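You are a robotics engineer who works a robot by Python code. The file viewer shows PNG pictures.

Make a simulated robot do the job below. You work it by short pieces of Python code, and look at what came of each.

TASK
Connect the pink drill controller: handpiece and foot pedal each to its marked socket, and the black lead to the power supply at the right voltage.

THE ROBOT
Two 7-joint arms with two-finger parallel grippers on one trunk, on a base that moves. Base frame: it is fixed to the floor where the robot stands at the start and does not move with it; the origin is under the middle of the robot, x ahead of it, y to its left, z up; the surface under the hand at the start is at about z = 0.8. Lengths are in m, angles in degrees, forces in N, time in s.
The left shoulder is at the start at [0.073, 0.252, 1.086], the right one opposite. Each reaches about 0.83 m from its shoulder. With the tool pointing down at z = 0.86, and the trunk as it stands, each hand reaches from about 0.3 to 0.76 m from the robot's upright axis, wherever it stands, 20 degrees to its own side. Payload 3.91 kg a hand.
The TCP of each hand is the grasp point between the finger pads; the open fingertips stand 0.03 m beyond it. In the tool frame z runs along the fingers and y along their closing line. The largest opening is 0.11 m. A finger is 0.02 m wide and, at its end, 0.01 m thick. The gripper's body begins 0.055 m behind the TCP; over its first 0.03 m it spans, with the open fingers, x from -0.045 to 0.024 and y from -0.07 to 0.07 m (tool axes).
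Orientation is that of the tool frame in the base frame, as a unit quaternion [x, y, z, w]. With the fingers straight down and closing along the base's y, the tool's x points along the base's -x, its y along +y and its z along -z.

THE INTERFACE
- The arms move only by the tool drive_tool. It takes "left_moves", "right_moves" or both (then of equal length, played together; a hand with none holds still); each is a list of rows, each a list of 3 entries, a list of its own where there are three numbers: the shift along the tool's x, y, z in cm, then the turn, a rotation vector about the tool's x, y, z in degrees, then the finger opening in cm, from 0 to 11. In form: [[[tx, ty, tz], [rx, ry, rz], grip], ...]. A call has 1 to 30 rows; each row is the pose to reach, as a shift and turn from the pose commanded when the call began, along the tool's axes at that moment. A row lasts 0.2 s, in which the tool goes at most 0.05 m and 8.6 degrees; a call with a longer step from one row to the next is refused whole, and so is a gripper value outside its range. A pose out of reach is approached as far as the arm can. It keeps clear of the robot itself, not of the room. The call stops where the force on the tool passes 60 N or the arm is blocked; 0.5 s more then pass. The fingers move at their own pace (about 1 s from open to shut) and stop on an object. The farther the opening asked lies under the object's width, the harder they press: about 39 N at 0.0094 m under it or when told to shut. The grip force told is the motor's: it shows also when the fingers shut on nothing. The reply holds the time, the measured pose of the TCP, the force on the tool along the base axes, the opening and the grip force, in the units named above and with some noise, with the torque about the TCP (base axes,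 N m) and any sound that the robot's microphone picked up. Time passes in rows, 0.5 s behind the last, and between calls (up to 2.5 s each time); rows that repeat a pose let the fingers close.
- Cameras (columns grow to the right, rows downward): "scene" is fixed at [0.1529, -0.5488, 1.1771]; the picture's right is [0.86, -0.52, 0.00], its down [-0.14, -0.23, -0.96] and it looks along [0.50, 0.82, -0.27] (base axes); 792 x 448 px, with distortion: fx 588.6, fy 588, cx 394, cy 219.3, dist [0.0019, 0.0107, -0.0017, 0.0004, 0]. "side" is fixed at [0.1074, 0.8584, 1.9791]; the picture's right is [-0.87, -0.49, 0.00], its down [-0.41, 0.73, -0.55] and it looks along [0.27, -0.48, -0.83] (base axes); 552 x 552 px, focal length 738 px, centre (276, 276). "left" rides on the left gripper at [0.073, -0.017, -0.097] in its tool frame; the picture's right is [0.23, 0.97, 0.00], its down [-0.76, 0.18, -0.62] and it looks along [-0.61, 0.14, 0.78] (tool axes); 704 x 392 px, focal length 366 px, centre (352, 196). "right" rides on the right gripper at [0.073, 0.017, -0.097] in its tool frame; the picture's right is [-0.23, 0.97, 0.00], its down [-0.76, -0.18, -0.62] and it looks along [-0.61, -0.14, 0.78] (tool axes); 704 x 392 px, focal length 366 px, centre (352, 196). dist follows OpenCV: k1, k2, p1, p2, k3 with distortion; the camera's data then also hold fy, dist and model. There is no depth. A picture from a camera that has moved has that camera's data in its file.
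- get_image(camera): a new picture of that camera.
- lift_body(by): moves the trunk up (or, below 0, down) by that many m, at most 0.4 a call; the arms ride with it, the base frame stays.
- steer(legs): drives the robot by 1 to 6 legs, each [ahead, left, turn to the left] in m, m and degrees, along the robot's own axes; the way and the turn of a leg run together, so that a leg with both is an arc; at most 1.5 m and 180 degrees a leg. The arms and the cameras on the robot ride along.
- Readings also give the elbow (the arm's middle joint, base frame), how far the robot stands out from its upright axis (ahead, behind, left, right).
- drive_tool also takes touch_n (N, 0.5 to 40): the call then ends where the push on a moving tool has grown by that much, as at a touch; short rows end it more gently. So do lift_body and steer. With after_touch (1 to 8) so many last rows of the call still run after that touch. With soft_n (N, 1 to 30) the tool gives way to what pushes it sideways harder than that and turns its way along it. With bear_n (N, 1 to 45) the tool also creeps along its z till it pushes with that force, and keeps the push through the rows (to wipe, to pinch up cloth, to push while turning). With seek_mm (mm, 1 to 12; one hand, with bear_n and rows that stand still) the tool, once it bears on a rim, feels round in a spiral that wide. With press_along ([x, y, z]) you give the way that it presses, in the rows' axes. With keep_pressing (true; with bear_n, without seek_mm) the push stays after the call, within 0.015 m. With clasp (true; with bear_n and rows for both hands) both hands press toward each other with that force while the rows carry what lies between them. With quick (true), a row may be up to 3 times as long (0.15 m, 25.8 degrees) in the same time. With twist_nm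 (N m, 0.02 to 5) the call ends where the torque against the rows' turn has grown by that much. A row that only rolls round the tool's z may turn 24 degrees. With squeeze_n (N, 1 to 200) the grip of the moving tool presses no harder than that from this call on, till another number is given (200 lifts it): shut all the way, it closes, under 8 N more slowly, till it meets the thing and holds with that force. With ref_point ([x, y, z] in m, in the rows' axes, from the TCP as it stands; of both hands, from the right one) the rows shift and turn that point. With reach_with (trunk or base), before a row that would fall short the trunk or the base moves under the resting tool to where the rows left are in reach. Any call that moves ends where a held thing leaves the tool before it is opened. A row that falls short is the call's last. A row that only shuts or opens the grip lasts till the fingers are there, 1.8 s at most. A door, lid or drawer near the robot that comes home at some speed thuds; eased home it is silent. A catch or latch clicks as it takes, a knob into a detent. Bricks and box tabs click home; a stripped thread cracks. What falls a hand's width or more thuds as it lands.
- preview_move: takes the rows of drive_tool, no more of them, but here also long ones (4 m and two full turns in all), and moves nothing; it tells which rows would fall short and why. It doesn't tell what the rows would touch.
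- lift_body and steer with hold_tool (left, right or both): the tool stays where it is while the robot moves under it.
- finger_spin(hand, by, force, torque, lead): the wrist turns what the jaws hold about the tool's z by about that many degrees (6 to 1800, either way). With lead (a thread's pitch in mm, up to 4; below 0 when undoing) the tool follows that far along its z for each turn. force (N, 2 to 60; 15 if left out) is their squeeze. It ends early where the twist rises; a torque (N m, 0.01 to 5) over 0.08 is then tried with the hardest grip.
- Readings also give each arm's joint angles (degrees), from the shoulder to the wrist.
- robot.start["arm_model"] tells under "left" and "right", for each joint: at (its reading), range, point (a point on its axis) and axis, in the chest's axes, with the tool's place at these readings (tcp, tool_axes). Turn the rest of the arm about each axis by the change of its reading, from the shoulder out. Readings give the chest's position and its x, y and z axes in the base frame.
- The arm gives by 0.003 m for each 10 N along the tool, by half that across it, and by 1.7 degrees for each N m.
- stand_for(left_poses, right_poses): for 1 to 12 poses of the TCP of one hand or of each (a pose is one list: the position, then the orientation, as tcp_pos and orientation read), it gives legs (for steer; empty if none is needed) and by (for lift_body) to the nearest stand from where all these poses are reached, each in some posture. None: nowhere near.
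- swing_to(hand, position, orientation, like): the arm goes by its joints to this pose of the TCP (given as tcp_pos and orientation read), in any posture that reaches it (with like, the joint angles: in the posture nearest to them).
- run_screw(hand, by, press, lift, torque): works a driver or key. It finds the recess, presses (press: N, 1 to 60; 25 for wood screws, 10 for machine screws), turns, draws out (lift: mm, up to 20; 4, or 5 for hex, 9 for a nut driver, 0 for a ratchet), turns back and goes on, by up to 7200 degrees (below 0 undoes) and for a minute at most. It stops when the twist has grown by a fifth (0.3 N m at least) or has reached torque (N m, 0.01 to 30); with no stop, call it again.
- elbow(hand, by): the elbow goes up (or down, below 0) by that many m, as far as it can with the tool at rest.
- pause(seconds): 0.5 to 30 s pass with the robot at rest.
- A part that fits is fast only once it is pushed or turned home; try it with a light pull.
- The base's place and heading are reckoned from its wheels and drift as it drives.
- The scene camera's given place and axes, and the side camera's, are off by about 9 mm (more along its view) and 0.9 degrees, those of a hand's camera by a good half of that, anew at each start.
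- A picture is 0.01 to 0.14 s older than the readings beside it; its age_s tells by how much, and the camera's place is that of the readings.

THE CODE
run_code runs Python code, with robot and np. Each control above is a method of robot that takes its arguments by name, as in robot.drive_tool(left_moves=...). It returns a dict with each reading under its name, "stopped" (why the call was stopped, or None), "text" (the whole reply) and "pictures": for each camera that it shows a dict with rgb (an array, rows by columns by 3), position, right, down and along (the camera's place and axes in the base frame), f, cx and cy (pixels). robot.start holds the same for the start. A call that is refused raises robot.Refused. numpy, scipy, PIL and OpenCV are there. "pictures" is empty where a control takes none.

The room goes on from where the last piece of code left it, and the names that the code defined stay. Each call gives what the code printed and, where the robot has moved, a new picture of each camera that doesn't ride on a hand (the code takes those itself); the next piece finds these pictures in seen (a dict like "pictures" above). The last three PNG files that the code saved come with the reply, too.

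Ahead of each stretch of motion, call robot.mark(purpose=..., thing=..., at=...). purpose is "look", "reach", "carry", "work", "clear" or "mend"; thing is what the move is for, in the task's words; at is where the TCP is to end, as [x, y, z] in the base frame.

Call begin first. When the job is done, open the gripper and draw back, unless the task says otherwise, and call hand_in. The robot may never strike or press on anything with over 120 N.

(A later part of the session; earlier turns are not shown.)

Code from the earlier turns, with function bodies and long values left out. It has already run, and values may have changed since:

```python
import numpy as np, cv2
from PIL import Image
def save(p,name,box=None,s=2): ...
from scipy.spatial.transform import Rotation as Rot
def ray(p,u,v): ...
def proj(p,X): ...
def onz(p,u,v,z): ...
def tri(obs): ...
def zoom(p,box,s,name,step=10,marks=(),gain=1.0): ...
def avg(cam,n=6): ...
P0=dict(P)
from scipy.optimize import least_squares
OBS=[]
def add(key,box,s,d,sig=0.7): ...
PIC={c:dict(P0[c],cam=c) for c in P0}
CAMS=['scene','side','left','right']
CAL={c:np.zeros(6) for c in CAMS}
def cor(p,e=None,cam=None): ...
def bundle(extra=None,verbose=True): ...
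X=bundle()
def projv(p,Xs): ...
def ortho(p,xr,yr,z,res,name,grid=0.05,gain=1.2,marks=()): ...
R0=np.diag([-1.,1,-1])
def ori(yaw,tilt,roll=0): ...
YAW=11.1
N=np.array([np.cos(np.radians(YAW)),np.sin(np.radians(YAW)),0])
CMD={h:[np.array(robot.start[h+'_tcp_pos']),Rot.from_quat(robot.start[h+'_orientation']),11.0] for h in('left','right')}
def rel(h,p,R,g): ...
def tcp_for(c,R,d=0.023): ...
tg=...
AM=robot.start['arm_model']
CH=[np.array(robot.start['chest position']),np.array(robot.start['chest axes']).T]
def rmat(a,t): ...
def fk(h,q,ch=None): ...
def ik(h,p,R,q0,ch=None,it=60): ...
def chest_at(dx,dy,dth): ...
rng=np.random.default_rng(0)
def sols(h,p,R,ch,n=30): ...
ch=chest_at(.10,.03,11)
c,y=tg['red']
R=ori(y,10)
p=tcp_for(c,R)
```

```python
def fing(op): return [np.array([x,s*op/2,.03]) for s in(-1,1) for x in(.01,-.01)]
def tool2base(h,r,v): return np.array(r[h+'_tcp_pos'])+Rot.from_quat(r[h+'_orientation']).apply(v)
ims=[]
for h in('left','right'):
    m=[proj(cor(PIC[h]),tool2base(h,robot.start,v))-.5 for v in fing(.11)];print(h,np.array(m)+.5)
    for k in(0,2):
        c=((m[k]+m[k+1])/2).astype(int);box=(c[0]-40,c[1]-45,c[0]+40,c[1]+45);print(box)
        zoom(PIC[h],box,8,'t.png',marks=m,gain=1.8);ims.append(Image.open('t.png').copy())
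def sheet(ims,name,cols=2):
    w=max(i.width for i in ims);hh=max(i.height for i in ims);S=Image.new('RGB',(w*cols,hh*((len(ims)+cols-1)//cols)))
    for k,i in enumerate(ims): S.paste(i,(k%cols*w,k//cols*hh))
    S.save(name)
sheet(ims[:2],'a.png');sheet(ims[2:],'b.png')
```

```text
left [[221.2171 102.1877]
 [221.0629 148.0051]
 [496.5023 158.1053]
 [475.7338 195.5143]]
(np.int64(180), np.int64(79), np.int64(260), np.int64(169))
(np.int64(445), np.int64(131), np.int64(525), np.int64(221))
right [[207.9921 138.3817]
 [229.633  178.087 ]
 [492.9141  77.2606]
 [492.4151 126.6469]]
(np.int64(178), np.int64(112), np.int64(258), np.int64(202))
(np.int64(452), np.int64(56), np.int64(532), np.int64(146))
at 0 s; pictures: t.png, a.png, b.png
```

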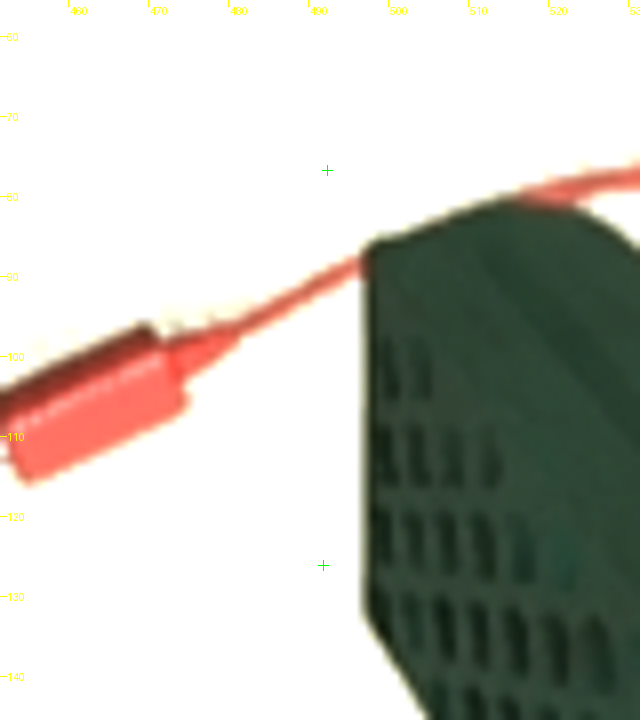

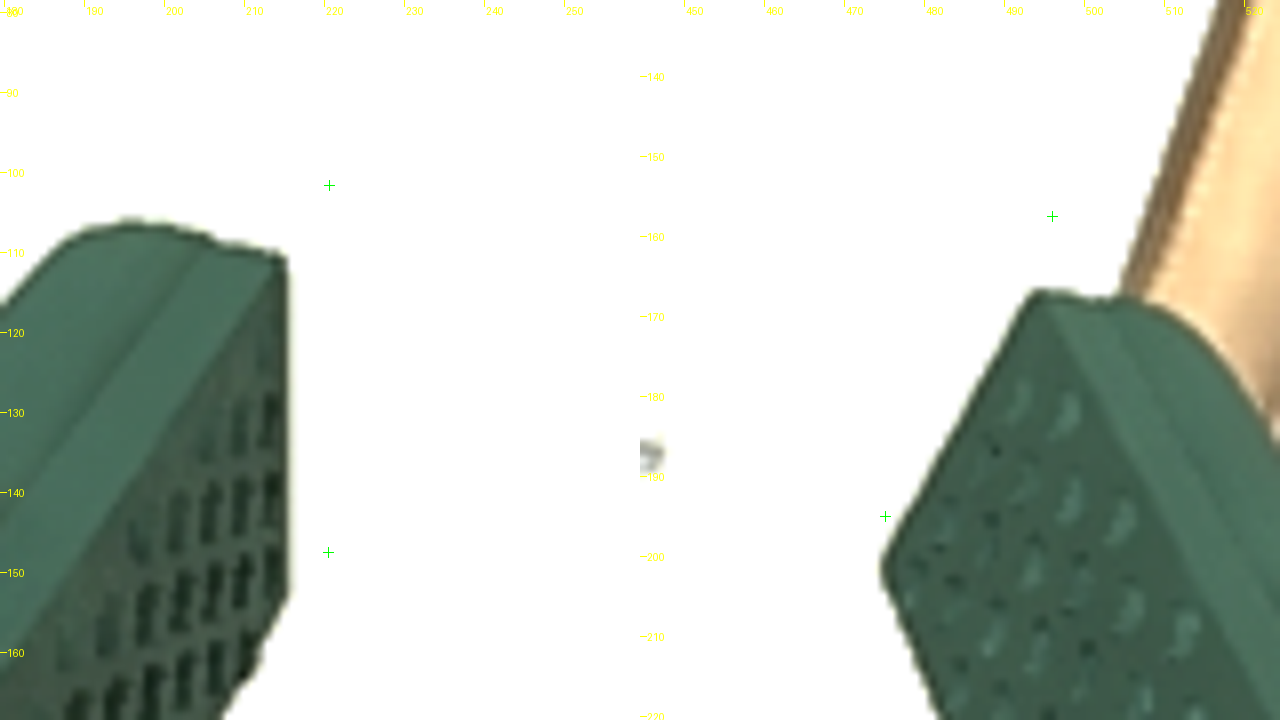

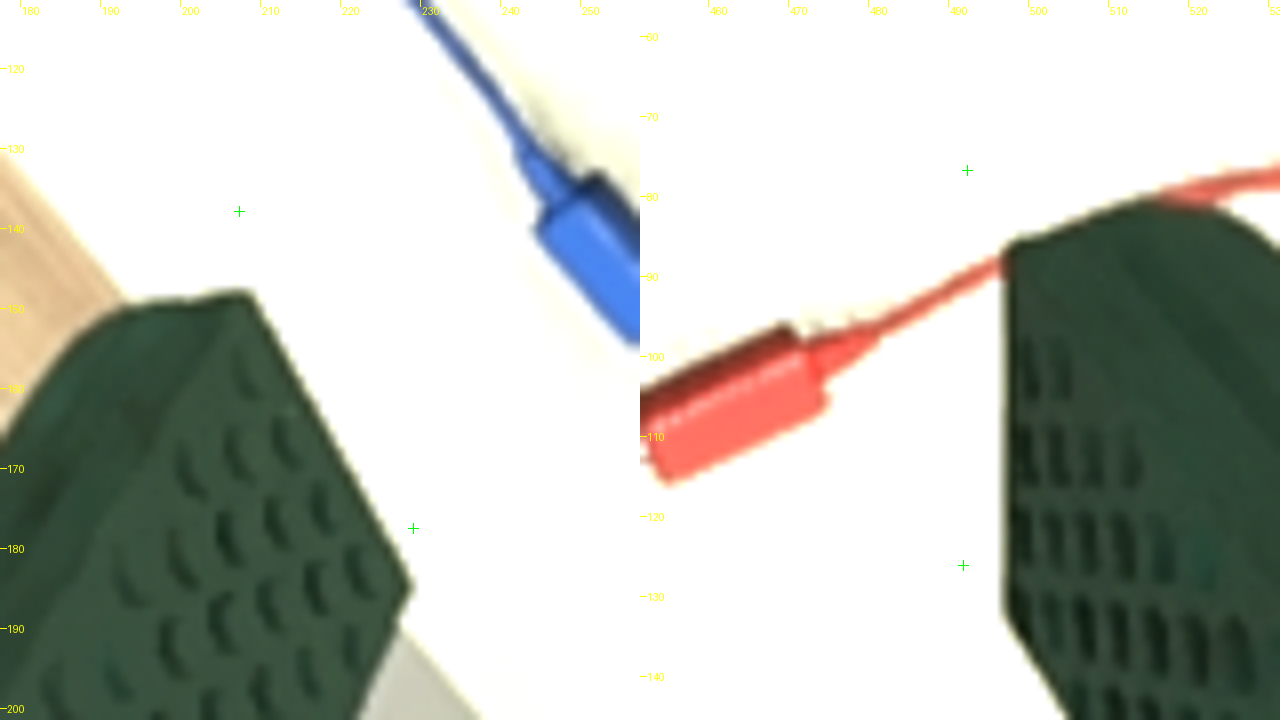

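```python
def nominal(h,p,r):
    R=Rot.from_quat(r[h+'_orientation']).inv()
    return R.apply(p['position']-np.array(r[h+'_tcp_pos'])),[R.apply(p[k]) for k in('right','down','along')]
TC={}
for h,s in(('left',-1),('right',1)):
    rs=[robot.get_image(camera=h) for i in range(3)]
    print(h,list(rs[0].keys())[:8],nominal(h,P0[h],robot.start))
robot.mark(purpose='reach',thing='handpiece plug',at=[0.406,0.478,1.098])
r=robot.steer(legs=[[0.11,0.04,0]]);print(r['text'])
```

```text
left ['stopped', 'text', 'taken', 'pictures'] (array([ 0.073 , -0.0185, -0.097 ]), [array([ 0.2251,  0.9743, -0.0015]), array([-0.7617,  0.1751, -0.6238]), array([-0.6074,  0.1416,  0.7817])])
right ['stopped', 'text', 'taken', 'pictures'] (array([ 0.0716,  0.0157, -0.0966]), [array([-0.2267,  0.974 ,  0.0033]), array([-0.7622, -0.1753, -0.623 ]), array([-0.6063, -0.1438,  0.7821])])
time: 1.8
left_tcp_pos: [0.404, 0.478, 1.0976]
left_orientation: [-0.001, 1.0, -0.001, 0.0]
left_force: [-0.6, -0.2, -0.5]
left_wrist_torque: [0.01, -0.01, 0.01]
left_opening: 0.1099
left_grip_force: 0.1
left_joint angles: [63.0, 121.1, -10.0, 124.2, 126.1, -95.0, 24.1]
left_elbow: [0.1163, 0.5808, 1.2419]
right_tcp_pos: [0.5333, 0.1145, 1.1689]
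right_orientation: [-0.001, 1.0, 0.001, 0.001]
right_force: [0.8, 0.8, -0.4]
right_wrist_torque: [0.02, 0.01, 0.0]
right_opening: 0.1101
right_grip_force: 0.0
right_joint angles: [142.7, -4.6, -67.4, 72.6, -73.5, 115.2, -94.7]
right_elbow: [0.4831, -0.1575, 1.223]
trunk travel left (down, up): [-0.35, 0.164]
robot x, y, heading: [0.1087, 0.041, 0.2]
stands out: [0.475, 0.307, 0.618, 0.311]
chest position: [0.1651, 0.0397, 1.0967]
chest axes: [[0.8597, 0.0016, -0.5108], [-0.0018, 1.0, 0.0002], [0.5108, 0.0007, 0.8597]]
at 2 s; pictures: scene, side
```

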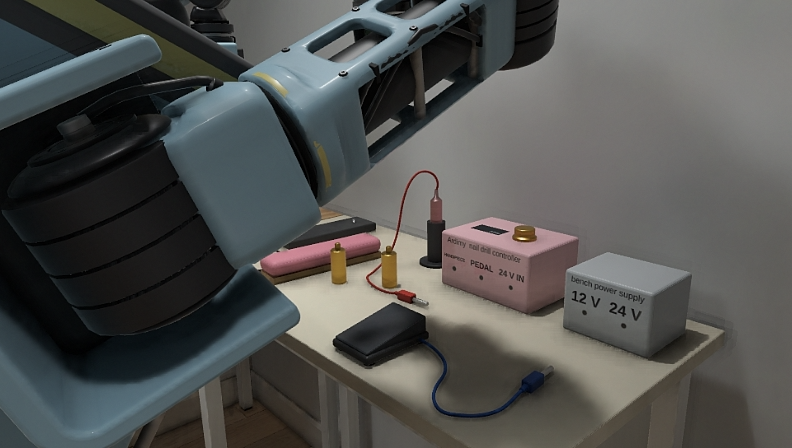

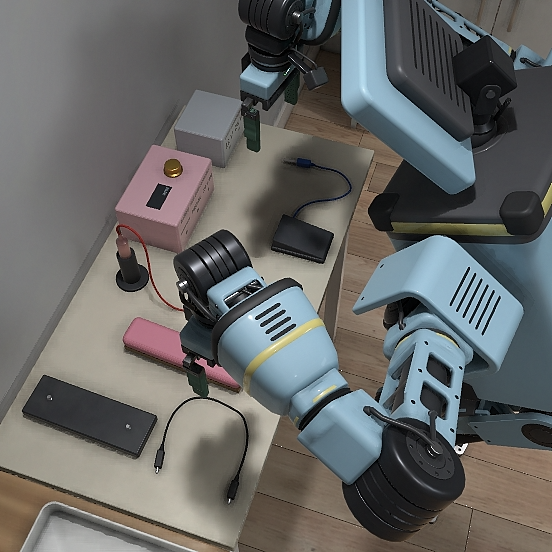

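```python
CH=[np.array(r['chest position']),np.array(r['chest axes']).T]
R1=r
for h in('left','right'):
    rs=[robot.get_image(camera=h) for i in range(5)]
    print(np.array([np.r_[q['pictures'][h]['position'],q['pictures'][h]['along']] for q in rs]));print(rs[0]['text'],rs[0]['taken'] if not isinstance(rs[0]['taken'],dict) else rs[0]['taken'].keys())
PIC['L1']=dict(avg('left'),cam='left',odo=1);PIC['R1']=dict(avg('right'),cam='right',odo=1)
save(PIC['L1'],'a.png');save(PIC['R1'],'b.png')
```

```text
[[ 0.3317  0.4616  1.196   0.6065  0.1424 -0.7822]
 [ 0.3317  0.4616  1.196   0.6065  0.1424 -0.7822]
 [ 0.3317  0.4616  1.196   0.6065  0.1424 -0.7822]
 [ 0.3317  0.4616  1.196   0.6065  0.1424 -0.7822]
 [ 0.3317  0.4616  1.196   0.6065  0.1424 -0.7822]]
taken 
[[ 0.4608  0.1321  1.266   0.6082 -0.1396 -0.7814]
 [ 0.4608  0.1321  1.266   0.6082 -0.1396 -0.7814]
 [ 0.4608  0.1321  1.266   0.6082 -0.1396 -0.7814]
 [ 0.4608  0.1321  1.266   0.6082 -0.1396 -0.7814]
 [ 0.4608  0.1321  1.266   0.6082 -0.1396 -0.7814]]
taken
at 2 s; pictures: a.png, b.png
```

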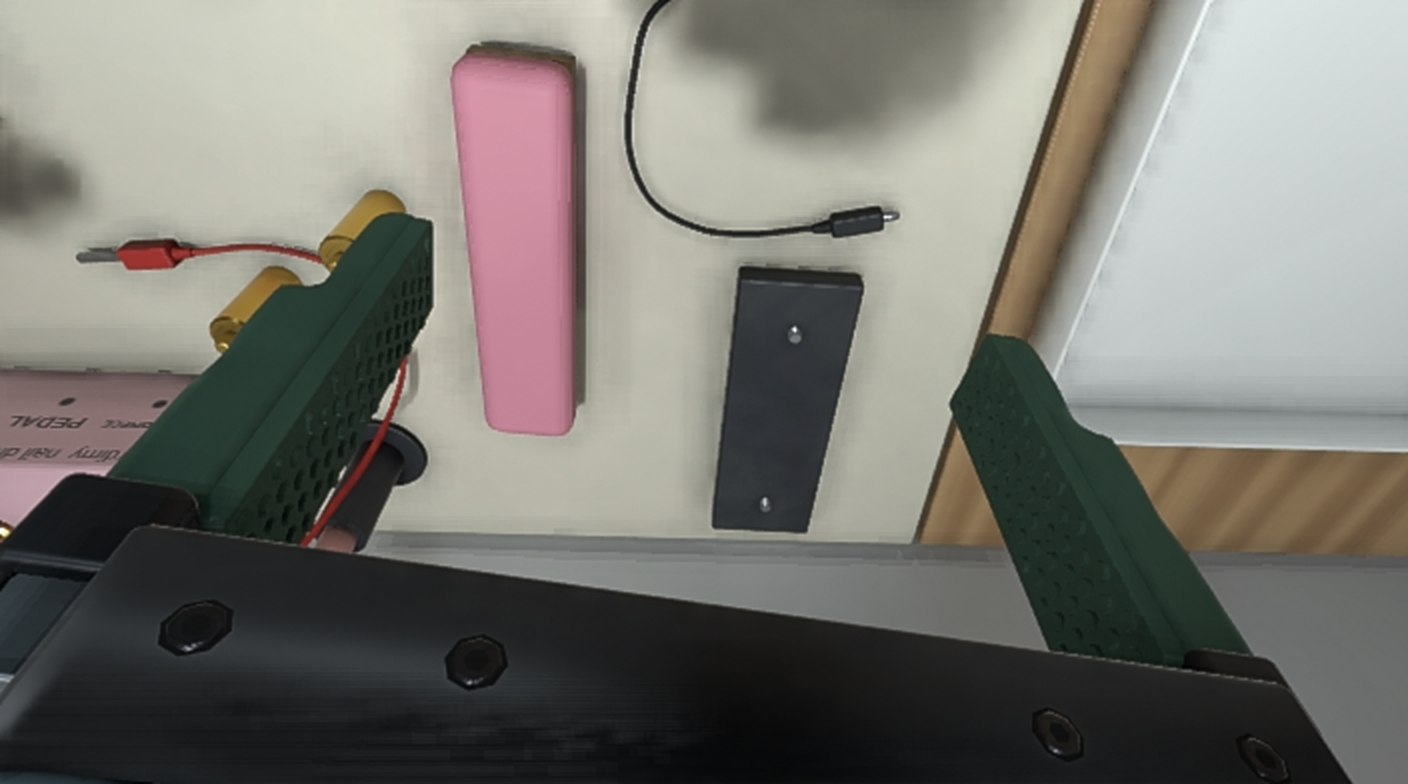

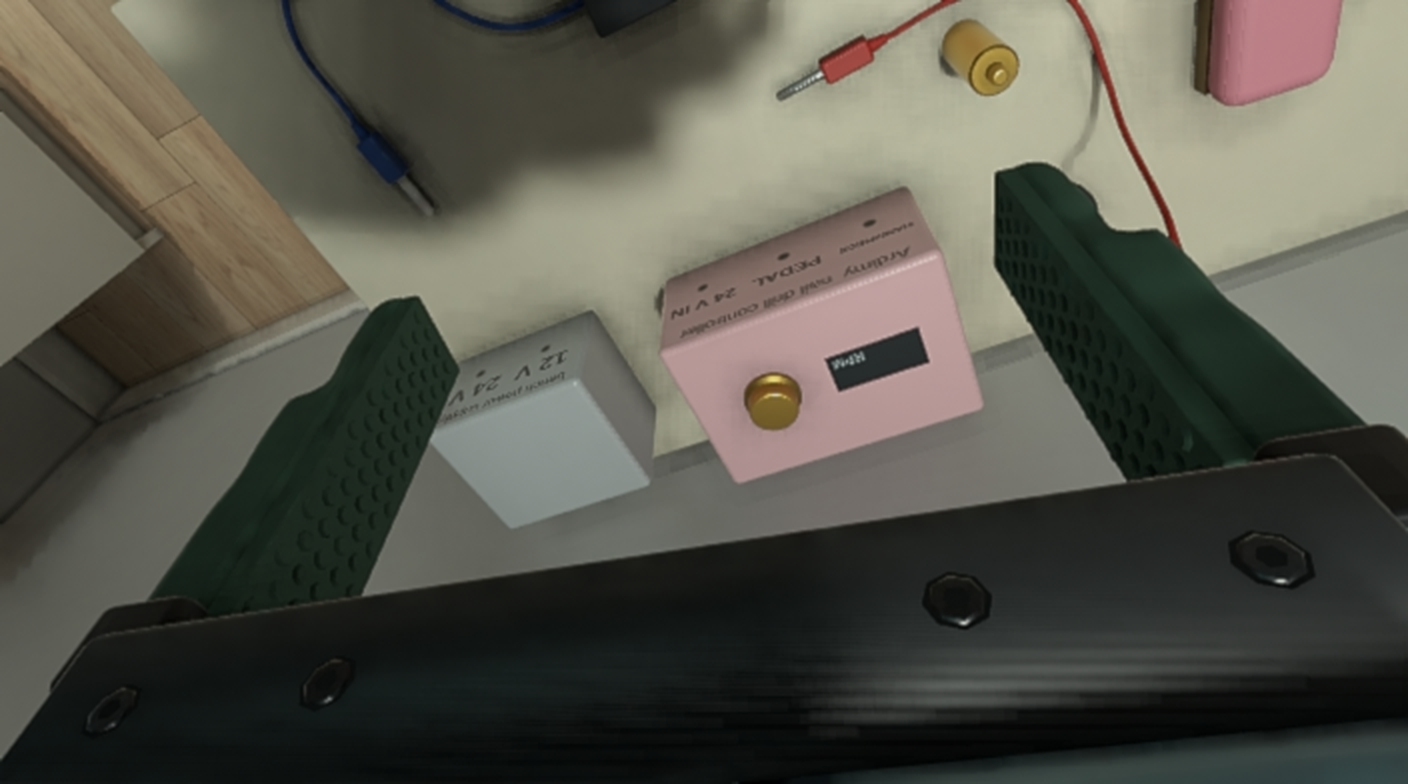

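```python
def blob(p,uv,rad=4):
    g=p['rgb'].astype(float).mean(2);u,v=uv
    for it in range(4):
        i0,j0=int(v)-rad-1,int(u)-rad-1;w=g[i0:i0+2*rad+3,j0:j0+2*rad+3]
        jj,ii=np.meshgrid(np.arange(w.shape[1])+j0+.5,np.arange(w.shape[0])+i0+.5)
        m=np.hypot(jj-u,ii-v)<=rad;bg=np.percentile(w[m],80);mn=w[m].min()
        k=np.clip((bg-w)-.3*(bg-mn),0,None)*m;u,v=(k*jj).sum()/k.sum(),(k*ii).sum()/k.sum()
    return u,v
for key,d in(('R1',dict(H=(869,223),PD=(783,257),IN=(702,288),V12=(545,348),V24=(481,373))),('L1',dict(H=(159,404),PD=(67,402)))):
    for n,(x,y) in d.items():
        u,v=blob(PIC[key],(x/2,y/2));OBS.append((n,key,u,v,.3));print(key,n,round(u,2),round(v,2),proj(cor(PIC[key]),X[n]))
zoom(PIC['R1'],(370,0,530,210),6,'t.png',gain=1.2);a=Image.open('t.png').copy()
zoom(PIC['R1'],(160,40,240,120),8,'t.png',gain=2);b=Image.open('t.png').copy();sheet([a,b],'a.png')
zoom(PIC['L1'],(25,105,115,150),10,'t.png');a=Image.open('t.png').copy()
zoom(PIC['L1'],(380,85,470,180),10,'t.png');b=Image.open('t.png').copy();sheet([a,b],'b.png')
Rr=ori(-75,10);pr=tcp_for([.600,.183,.809],Rr);ph=pr-Rr.apply([0,0,.15])
for seed in([133,21,-118,95,104,-57,-19],[120,35,-100,100,100,-70,-19]):
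    q,ok=ik('left',ph,Rr,seed);print(q.round(),ok)
    q0=np.array(R1['left_joint angles'])
    for s in np.linspace(0,1,7):
        f=fk('left',q0+(q-q0)*s);print('  ',f[0].round(3),f[1][:,2].round(2),f[2][3].round(2))
```

```text
R1 H 434.8 111.61 [432.9101 111.9519]
R1 PD 391.75 128.28 [389.9831 128.4562]
R1 IN 351.42 143.87 [349.7365 144.0546]
R1 V12 272.82 174.35 [271.3218 174.4583]
R1 V24 240.46 186.8 [239.0434 187.0532]
L1 H 79.91 202.1 [ 78.4368 201.0742]
L1 PD 33.58 200.87 [ 31.83   199.7178]
[ 152.   42. -116.  111.  113.  -69.  -14.] True
   [0.405 0.477 1.098] [-0. -0. -1.] [0.12 0.58 1.24]
   [0.435 0.473 1.052] [ 0.07 -0.26 -0.96] [0.13 0.61 1.17]
   [0.479 0.432 1.016] [ 0.08 -0.45 -0.89] [0.18 0.63 1.11]
   [0.522 0.365 0.996] [ 0.03 -0.53 -0.85] [0.26 0.62 1.08]
   [0.553 0.293 0.988] [-0.02 -0.51 -0.86] [0.33 0.59 1.1 ]
   [0.572 0.235 0.982] [-0.03 -0.38 -0.92] [0.39 0.55 1.14]
   [0.592 0.212 0.979] [ 0.05 -0.17 -0.98] [0.41 0.5  1.21]
[137.  46. -96. 111. 104. -81. -10.] True
   [0.405 0.477 1.098] [-0. -0. -1.] [0.12 0.58 1.24]
   [0.432 0.479 1.056] [ 0.06 -0.2  -0.98] [0.13 0.61 1.17]
   [0.473 0.45  1.019] [ 0.07 -0.36 -0.93] [0.18 0.62 1.11]
   [0.516 0.396 0.995] [ 0.05 -0.43 -0.9 ] [0.25 0.62 1.08]
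   [0.551 0.329 0.985] [ 0.01 -0.43 -0.9 ] [0.32 0.6  1.08]
   [0.575 0.263 0.981] [-0.01 -0.34 -0.94] [0.38 0.56 1.1 ]
   [0.592 0.212 0.979] [ 0.04 -0.17 -0.98] [0.43 0.51 1.15]
at 2 s; pictures: a.png, t.png, b.png
```

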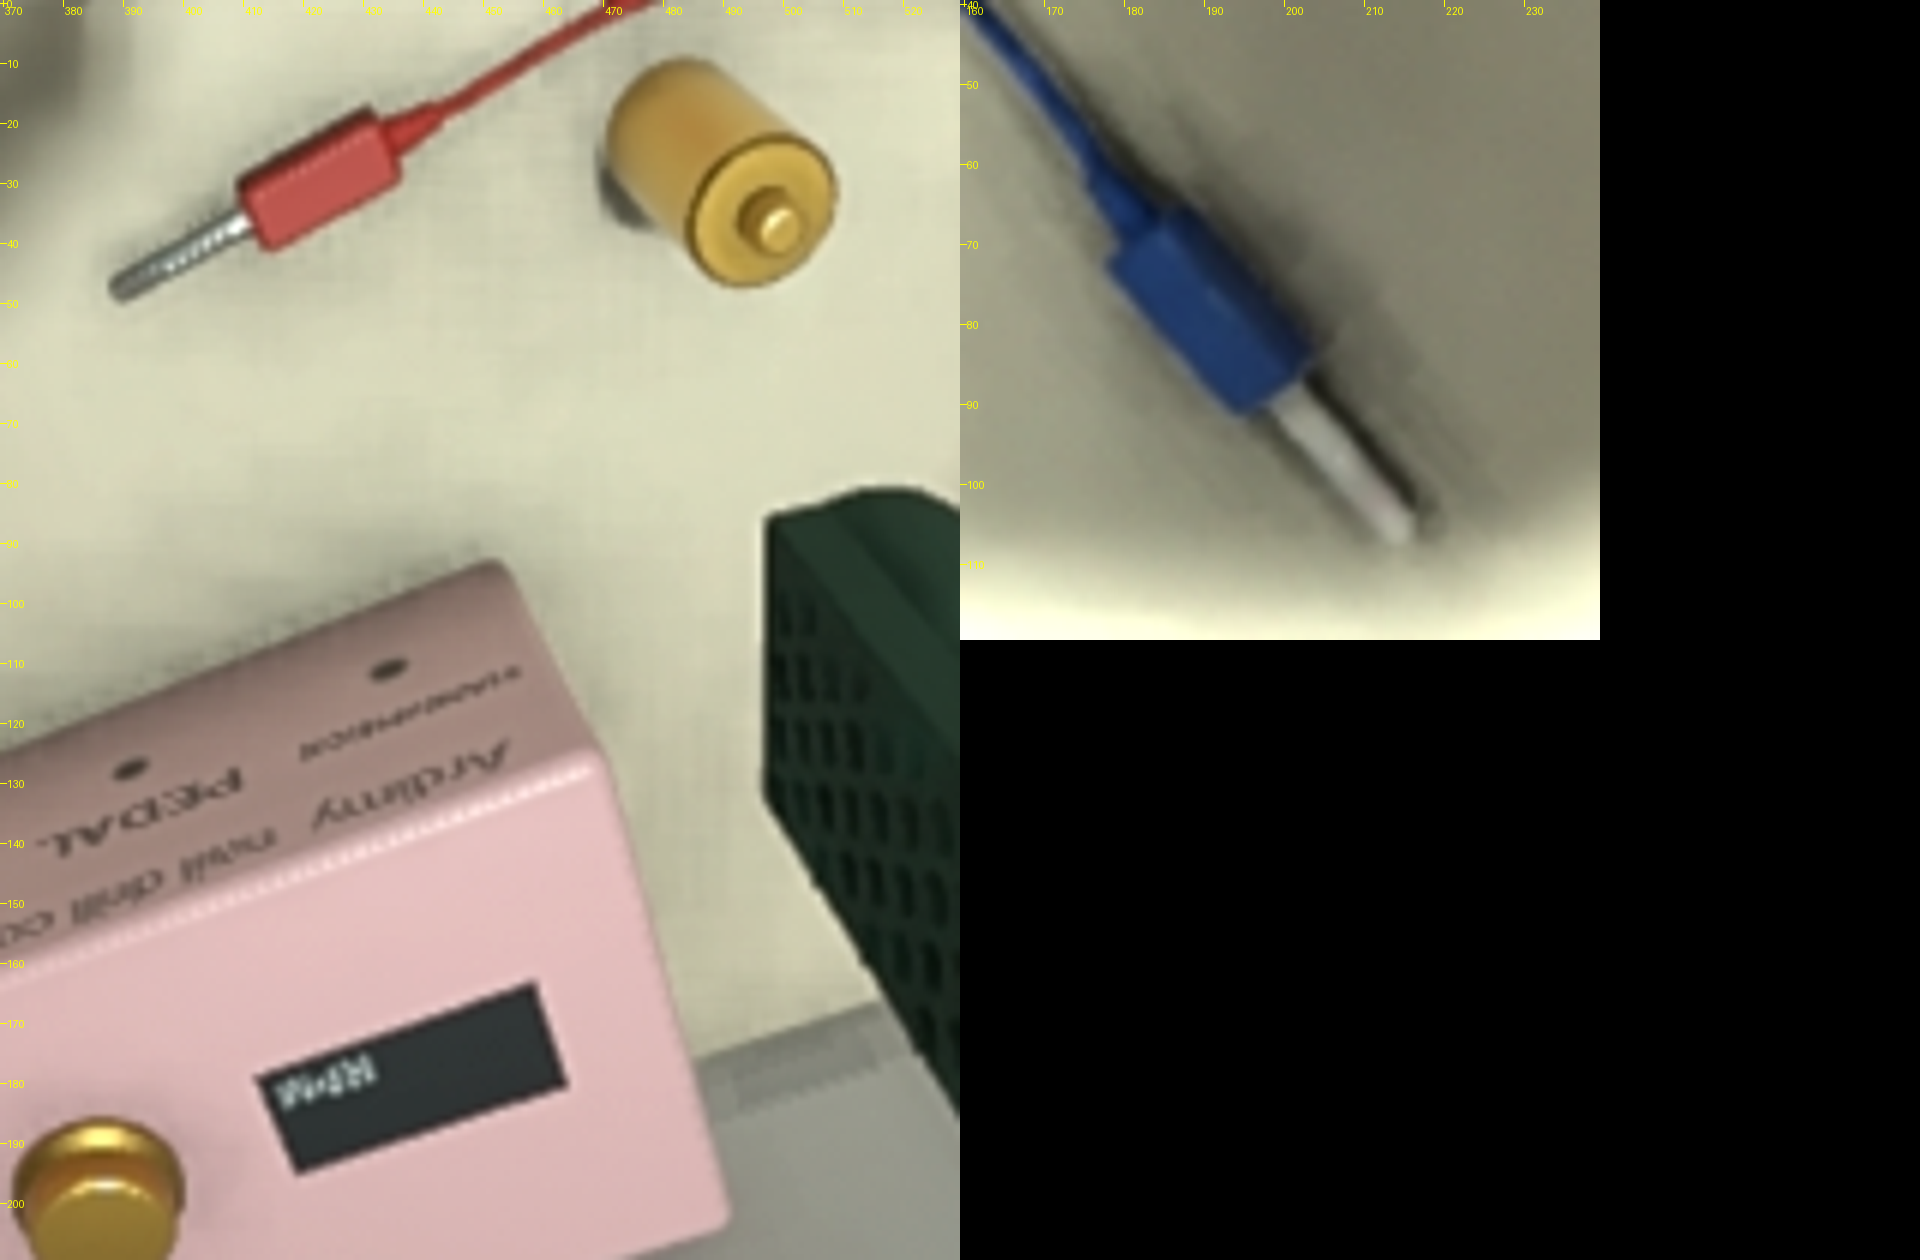

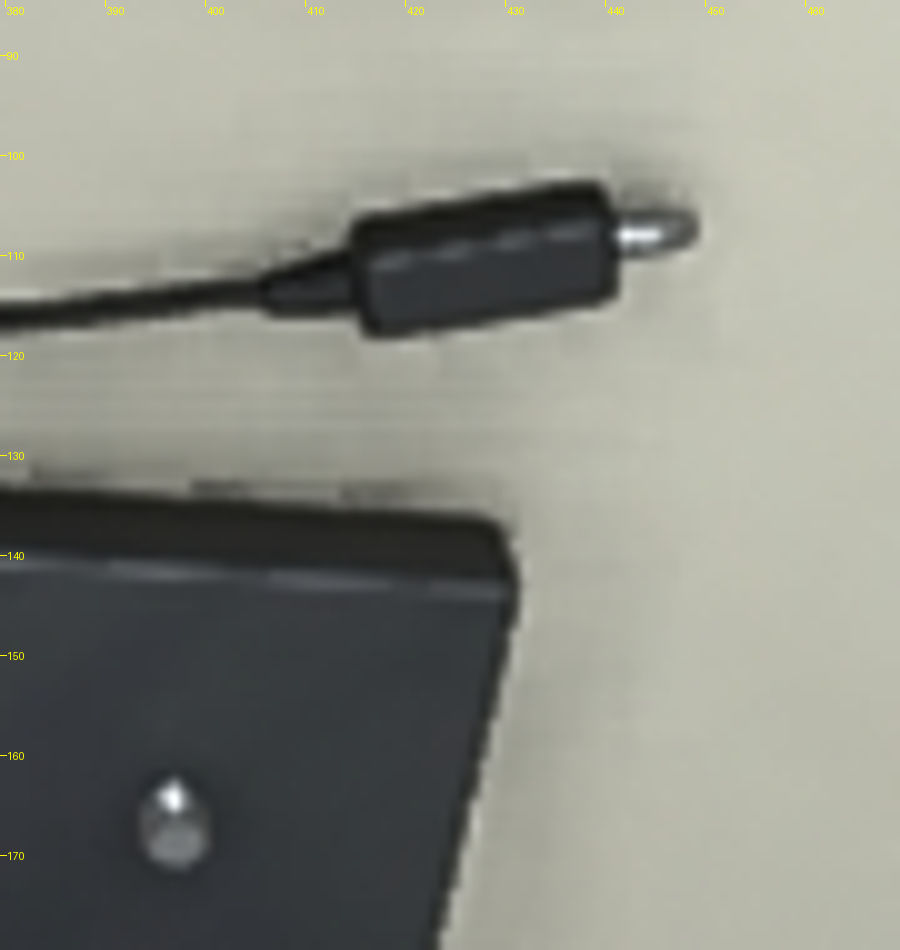

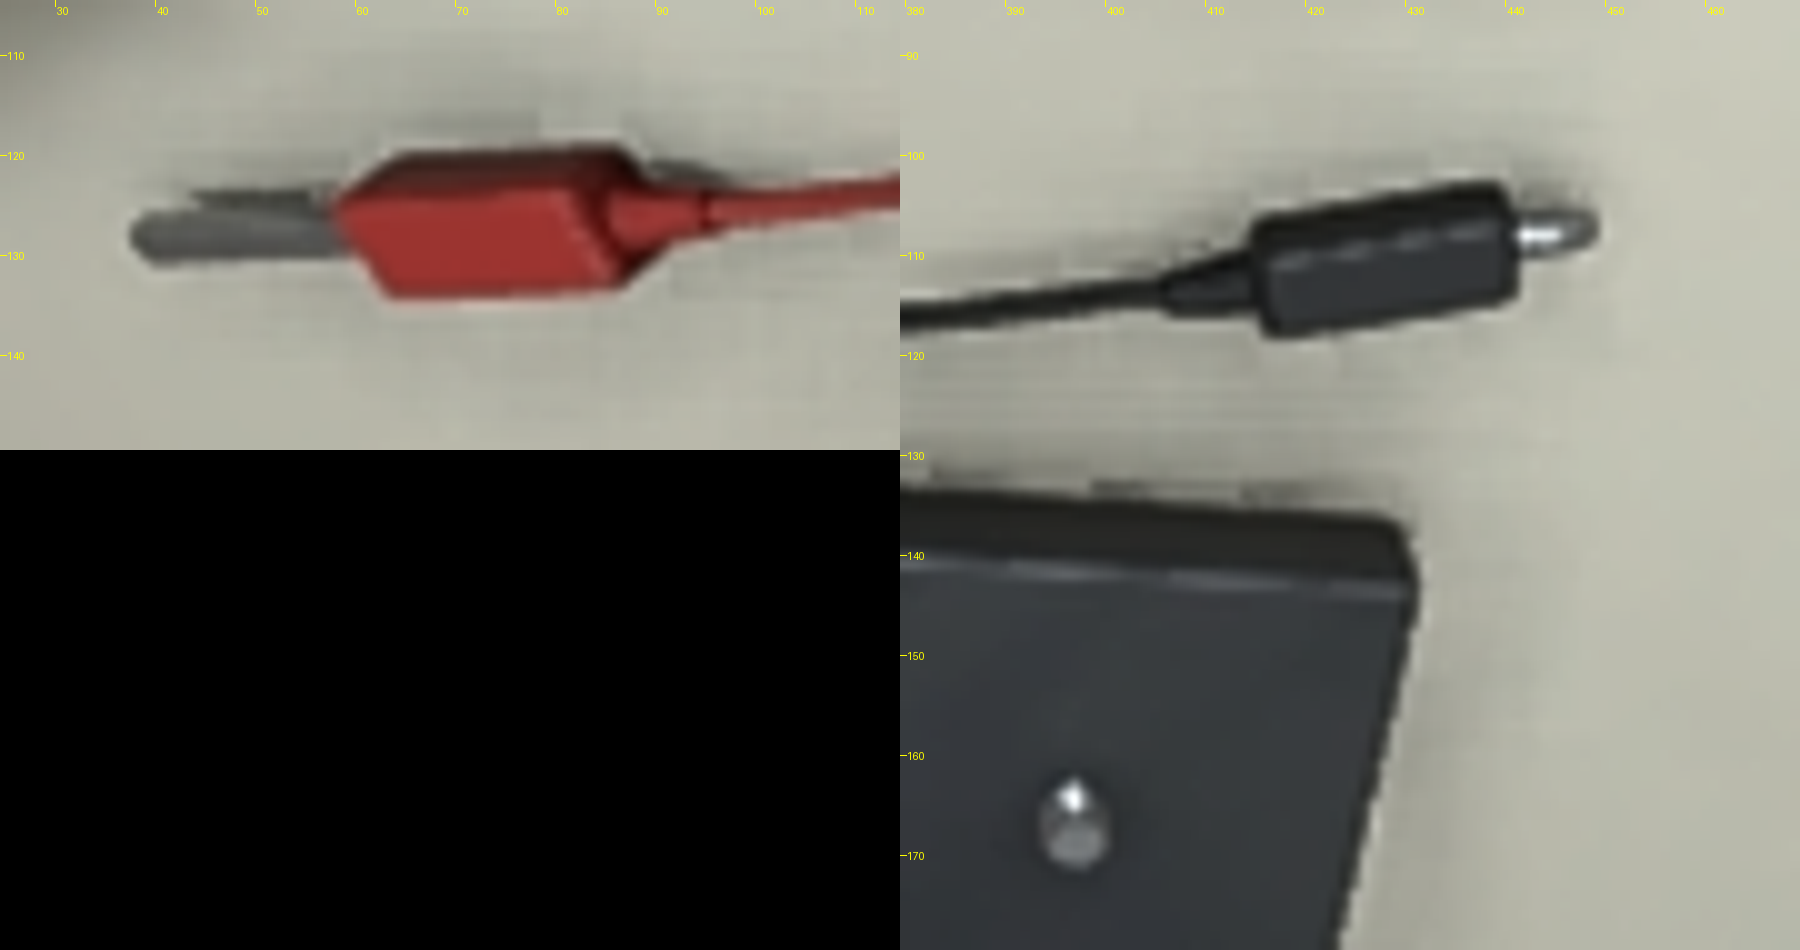

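```python
add('R1',(370,0),6,dict(rtip=(113,291),b1=(780,232),dFR=(254,1076),dFL=(535,981),dBL=(570,1087),dBR=(297,1177)),.5)
add('R1',(40,40),8,dict(btip=(1402,536)))
add('L1',(25,105),10,dict(rtip=(138,238)));add('L1',(290,85),10,dict(Btip=(1594,228),pin1=(1076,845)))
add('L1',(0,0),2,dict(pin2=(765,507)),1.)
def camtool(h):
    s=-1 if h=='left' else 1
    M=np.array([[-s*.2259,.9741,0],[-.7614,-s*.1764,-.6238],[-.6077,-s*.1411,.7816]]).T
    U,_,V=np.linalg.svd(M);M=U@V
    return dict(position=np.array([.073,s*.017,-.097]),right=M[:,0],down=M[:,1],along=M[:,2],f=365.6,cx=352.,cy=196.,cam=h)
def toolpose(p):
    c=camtool(p['cam']);Mb=np.array([p['right'],p['down'],p['along']]).T;Mt=np.array([c['right'],c['down'],c['along']]).T
    R=Rot.from_matrix(Mb@Mt.T);return p['position']-R.apply(c['position']),R
FOBS=[('left',.11,0,216,110.9),('left',.11,1,216.1,153.6),('left',.11,2,494.4,166.9),('left',.11,3,474.9,202.2),
('right',.11,0,209.1,148.1),('right',.11,1,229.7,185.4),('right',.11,2,497.4,86.7),('right',.11,3,497.2,132.5)]
FP=np.array([.027,.0095,0.])
def fcorner(op,k,fp=None):
    fp=FP if fp is None else fp
    return np.array([fp[1]*(1 if k%2==0 else -1),(op/2+fp[2])*(-1 if k<2 else 1),fp[0]])
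DP={};ODO=np.zeros(3)
def fullcor(k,E=None,dp=None,odo=None):
    p=PIC[k];q=cor(p,None if E is None else E[p['cam']])
    if p['cam'] in('left','right'):
        d=DP.get(k,np.zeros(6)) if dp is None else dp
        Rm=Rot.from_rotvec(d[3:]).as_matrix();q['position']=q['position']+d[:3]
        for a in('right','down','along'): q[a]=Rm@q[a]
        if k in('left','right'):
            o=ODO if odo is None else odo;Rm=rmat([0,0,1],o[2]);q['position']=Rm@q['position']+[o[0],o[1],0]
            for a in('right','down','along'): q[a]=Rm@q[a]
    return q
def bundle(verbose=True,show=None):
    global ODO,FP
    names=sorted({o[0] for o in OBS});names=[n for n in names if sum(o[0]==n for o in OBS)>1]
    hk=sorted({o[1] for o in OBS if PIC[o[1]]['cam'] in('left','right')});ks=sorted({o[1] for o in OBS})
    X0=[tri([(fullcor(k),u,v) for m,k,u,v,s in OBS if m==n])[0] for n in names]
    x0=np.r_[np.concatenate([CAL[c] for c in CAMS]),ODO,FP,np.concatenate([DP.get(k,np.zeros(6)) for k in hk]),np.ravel(X0)];n0=30+6*len(hk)
    def f(x):
        E={c:x[6*i:6*i+6] for i,c in enumerate(CAMS)};Xx=dict(zip(names,x[n0:].reshape(-1,3)));D=dict(zip(hk,x[30:n0].reshape(-1,6)))
        Q={k:fullcor(k,E,D.get(k),x[24:27]) for k in ks}
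        r=[(proj(Q[k],Xx[n])-[u,v])/s for n,k,u,v,s in OBS if n in Xx]
        CT={h:cor(camtool(h),E[h]) for h in('left','right')}
        r+=[(proj(CT[h],fcorner(op,k,x[27:30]))-[u,v])/.8 for h,op,k,u,v in FOBS]
        for c in CAMS: r.append(E[c]/((1 if c in('scene','side') else .55)*np.array([.004,.004,.007,.009,.009,.009])))
        r.append(x[24:27]/[.002,.002,.004]);r.append((x[27:30]-[.028,.0097,0])/[.003,.001,.0004])
        for k in hk: r.append(D[k]/[.0005,.0005,.0005,.0012,.0012,.0012])
        r.append(np.array([Xx['tL'][2]-Xx['tR'][2],Xx['H'][2]-Xx['PD'][2],Xx['IN'][2]-Xx['PD'][2],Xx['V12'][2]-Xx['V24'][2]])/.0004)
        return np.concatenate(r)
    s=least_squares(f,x0,x_scale=0.01,loss='soft_l1',f_scale=2)
    for i,c in enumerate(CAMS): CAL[c]=s.x[6*i:6*i+6]
    ODO=s.x[24:27];FP=s.x[27:30];DP.update(zip(hk,s.x[30:n0].reshape(-1,6)))
    Xx=dict(zip(names,s.x[n0:].reshape(-1,3)));sd=np.sqrt(np.diag(np.linalg.inv(s.jac.T@s.jac)))
    if verbose:
        for c in CAMS: print(c,CAL[c][:3]*1000,np.degrees(CAL[c][3:]))
        print('odo',ODO,'finger',FP,sd[27:30],'cost',s.cost)
        for k in hk: print(k,(DP[k][:3]*1000).round(1),np.degrees(DP[k][3:]).round(2))
        for n,d in zip(names,sd[n0:].reshape(-1,3)):
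            if show is None or n in show: print(n,Xx[n],np.round(d*1000,1),'maxres %.1f'%max(np.abs(proj(fullcor(k),Xx[n])-[u,v]).max() for m,k,u,v,_ in OBS if m==n))
    return Xx
X=bundle()
for k in('left','right','L1','R1'): print(k,toolpose(PIC[k])[0],toolpose(PIC[k])[1].as_quat())
def sync(h,r,g=None):
    CMD[h]=[np.array(r[h+'_tcp_pos']),Rot.from_quat(r[h+'_orientation']),CMD[h][2] if g is None else g]
sync('left',R1);sync('right',R1)
from scipy.interpolate import CubicSpline,PchipInterpolator
def path(h,wps,n=None,v=.035,w=6.5,ease=True):
    # wps: list of (pos,Rot,grip cm); a smooth path from the commanded pose through them
    p0,Rc,g0=CMD[h];W=[np.r_[0,0,0,0,0,0,g0]]
    for p,R,g in wps:
        a=rel(h,p,R,g);W.append(np.r_[a[0],a[1],g])
    W=np.array(W);d=np.maximum(np.linalg.norm(np.diff(W[:,:3],axis=0),axis=1)/100/v,np.linalg.norm(np.diff(W[:,3:6],axis=0),axis=1)/w)+1e-3
    s=np.r_[0,np.cumsum(d)];f=PchipInterpolator(s,W) 
    n=n or int(min(30,max(2,np.ceil(s[-1]*1.25)+1)))
    t=np.arange(1,n+1)/n
    if ease:
        a=.2;vm=1/(1-a);t=np.where(t<a,vm*t*t/(2*a),np.where(t>1-a,1-vm*(1-t)**2/(2*a),vm*(t-a/2)))
    return [[x[:3].tolist(),x[3:6].tolist(),float(np.clip(x[6],0,11))] for x in f(t*s[-1])]
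def commit(h,row):
    p0,Rc,_=CMD[h];CMD[h]=[p0+Rc.apply(np.array(row[0])/100),Rc*Rot.from_rotvec(np.radians(row[1])),row[2]]
LAST={}
def drive(rows,**kw):
    r=robot.drive_tool(**{h+'_moves':v for h,v in rows.items()},**kw);LAST['r']=r
    for h,v in rows.items():
        commit(h,v[-1])
        print(h,'cmd',CMD[h][0],'tcp',r[h+'_tcp_pos'],'dR',np.degrees((Rot.from_quat(r[h+'_orientation'])*CMD[h][1].inv()).as_rotvec()).round(1),'F',r[h+'_force'],'M',r[h+'_wrist_torque'],'open',r[h+'_opening'],r[h+'_grip_force'],'q',r[h+'_joint angles'],'el',r[h+'_elbow'])
    print('t',r['time'],'stopped',r['stopped'],[l for l in r['text'].split('\n') if not l.startswith(('left_','right_','time','trunk','robot x','stands','chest'))])
    return r
rows=path('right',[([.61,-.11,1.15],ori(17,15),4.)])
print(len(rows),robot.preview_move(right_moves=rows)['text'])
```

```text
scene [-3.0436  3.8652 -3.6412] [ 0.3584 -0.9582  0.6031]
side [-0.4505 -2.8226 -3.4777] [ 0.1329 -0.2976 -0.1755]
left [-1.0371 -3.8421 -2.704 ] [ 0.243  -0.3616  0.1237]
right [0.1327 2.1293 1.8032] [-0.2711  0.0833  0.0595]
odo [0.0004 0.0016 0.0002] finger [0.0269 0.0094 0.    ] [0.0019 0.0001 0.0004] cost 21.280108239453803
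L1 [-0.1 -0.  -0.2] [-0.    0.04 -0.  ]
R1 [ 0.1 -0.   0. ] [-0.01 -0.02 -0.  ]
left [ 0.1 -0.1  0.1] [-0.01 -0.03 -0.02]
right [-0.1  0.2  0.1] [0.01 0.   0.02]
Atip [0.3487 0.5909 0.8083] [1.6 1.8 3.9] maxres 0.2
Btip [0.4769 0.6058 0.8072] [1.7 1.8 3.7] maxres 0.2
H [0.6897 0.1881 0.8386] [1.8 1.2 2.8] maxres 0.2
IN [0.7118 0.0746 0.8386] [1.9 1.4 2.8] maxres 0.1
PD [0.7008 0.1313 0.8386] [1.8 1.3 2.8] maxres 0.1
V12 [ 0.7355 -0.0464  0.8384] [2.  1.8 2.8] maxres 0.1
V24 [ 0.7462 -0.1009  0.8384] [2.1 2.  2.8] maxres 0.2
b1 [0.6052 0.2561 0.8724] [1.6 1.2 2.9] maxres 1.1
b2 [0.5416 0.3199 0.8726] [1.5 1.2 2.6] maxres 1.4
btip [ 0.6319 -0.0936  0.8102] [1.8 1.9 2.9] maxres 0.3
dBL [0.7616 0.2086 0.8979] [2.1 1.2 2.8] maxres 0.5
dBR [0.7726 0.1508 0.8984] [2.1 1.3 2.8] maxres 0.4
dFL [0.7338 0.2034 0.8979] [2.  1.2 2.8] maxres 0.4
dFR [0.7445 0.1453 0.8978] [2.  1.2 2.8] maxres 0.3
pBL [0.5342 0.1208 0.8388] [1.5 1.4 2.7] maxres 0.8
pBR [0.5473 0.0569 0.8391] [1.6 1.4 2.8] maxres 0.4
pin1 [0.559  0.5679 0.8249] [1.9 1.6 3.3] maxres 1.1
pin2 [0.7067 0.591  0.8243] [3.1 2.3 3.7] maxres 0.6
rtip [0.6092 0.1447 0.8103] [1.7 1.2 2.8] maxres 0.3
tL [0.3086 0.643  0.8   ] [1.6 2.1 3.4] maxres 0.3
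tR [ 0.476  -0.2191  0.8   ] [2.  3.3 3.4] maxres 0.8
left [0.2964 0.437  1.0982] [ 0.0004  1.     -0.0003 -0.0002]
right [0.4262 0.0724 1.1678] [ 0.0004  1.     -0.0005  0.0002]
L1 [0.4046 0.4788 1.0989] [-0.0018  1.     -0.0005 -0.0004]
R1 [0.5339 0.1153 1.169 ] [-0.0009  1.      0.0002  0.0001]
10 every row is in reach
at 2 s; pictures: scene, side
```

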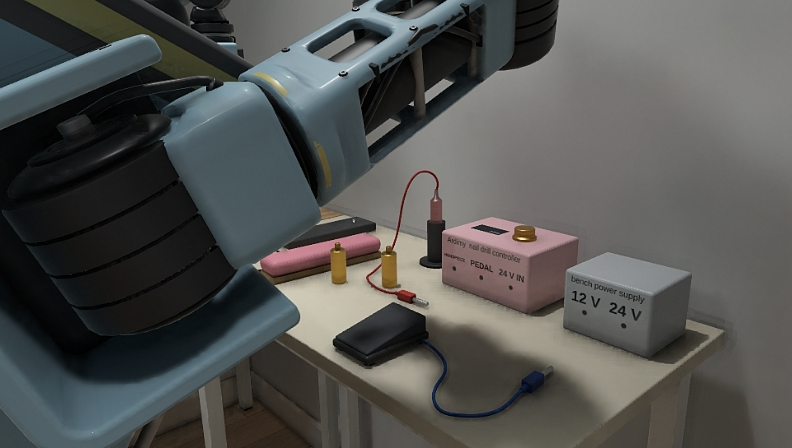

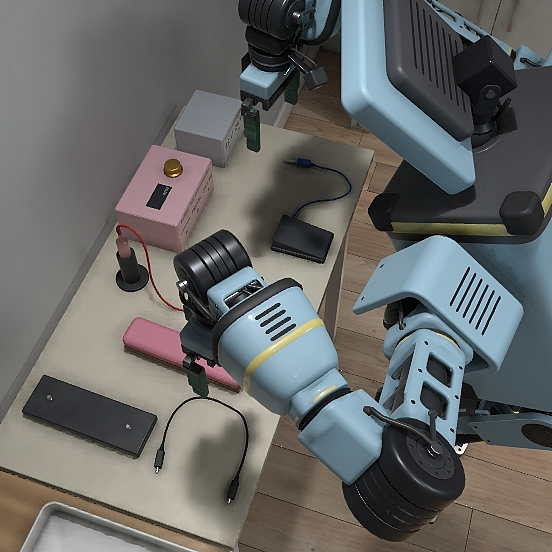

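```python
robot.mark(purpose='reach',thing='foot pedal plug',at=[.61,-.11,1.15])
r=drive({'right':rows})
Rr=ori(-75,10);pr=tcp_for([.600,.183,.809],Rr);ph=pr-Rr.apply([0,0,.15])
robot.mark(purpose='reach',thing='handpiece plug',at=ph.tolist())
r=robot.swing_to(hand='left',position=ph.tolist(),orientation=Rr.as_quat().tolist(),like=[137,46,-96,111,104,-81,-10]);print(r['text'])
CMD['left']=[ph,Rr,11.]
PIC['L2']=dict(avg('left'),cam='left');PIC['R2']=dict(avg('right'),cam='right')
save(PIC['L2'],'a.png');save(PIC['R2'],'b.png');print(toolpose(PIC['L2'])[0],ph)
```

```text
right cmd [ 0.61 -0.11  1.15] tcp [0.6117, -0.1094, 1.1492] dR [0.  0.3 0.1] F [0.0, 0.1, -0.4] M [-0.01, 0.01, -0.02] open 0.0401 0.1 q [145.5, 35.3, -78.5, 98.4, -76.8, 102.0, -130.4] el [0.446, -0.378, 1.208]
t 4.5 stopped None ["right joints allow a turn about the tool's z of: [310.0, -40.0]"]
time: 8.0
left_tcp_pos: [0.5929, 0.2111, 0.9806]
left_orientation: [0.605, 0.792, -0.053, 0.068]
left_force: [0.5, -0.1, -0.6]
left_wrist_torque: [-0.01, 0.0, 0.0]
left_opening: 0.1099
left_grip_force: 0.0
left_joint angles: [133.7, 45.5, -91.9, 110.7, 102.8, -83.9, -9.6]
left_elbow: [0.4311, 0.5105, 1.1434]
right_tcp_pos: [0.6117, -0.1094, 1.1491]
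right_orientation: [-0.146, 0.981, 0.02, 0.127]
right_force: [0.6, 0.2, -0.1]
right_wrist_torque: [0.0, 0.0, 0.0]
right_opening: 0.0401
right_grip_force: 0.1
right_joint angles: [145.2, 35.4, -78.6, 98.6, -76.9, 101.8, -130.3]
right_elbow: [0.4428, -0.3788, 1.2115]
trunk travel left (down, up): [-0.35, 0.164]
robot x, y, heading: [0.1089, 0.0411, 0.2]
stands out: [0.555, 0.306, 0.533, 0.492]
chest position: [0.1642, 0.0407, 1.096]
chest axes: [[0.8595, 0.0015, -0.5112], [-0.0018, 1.0, -0.0001], [0.5112, 0.001, 0.8595]]
[0.594  0.2121 0.9804] [0.5922 0.212  0.9794]
at 8 s; pictures: scene, side, a.png, b.png
```

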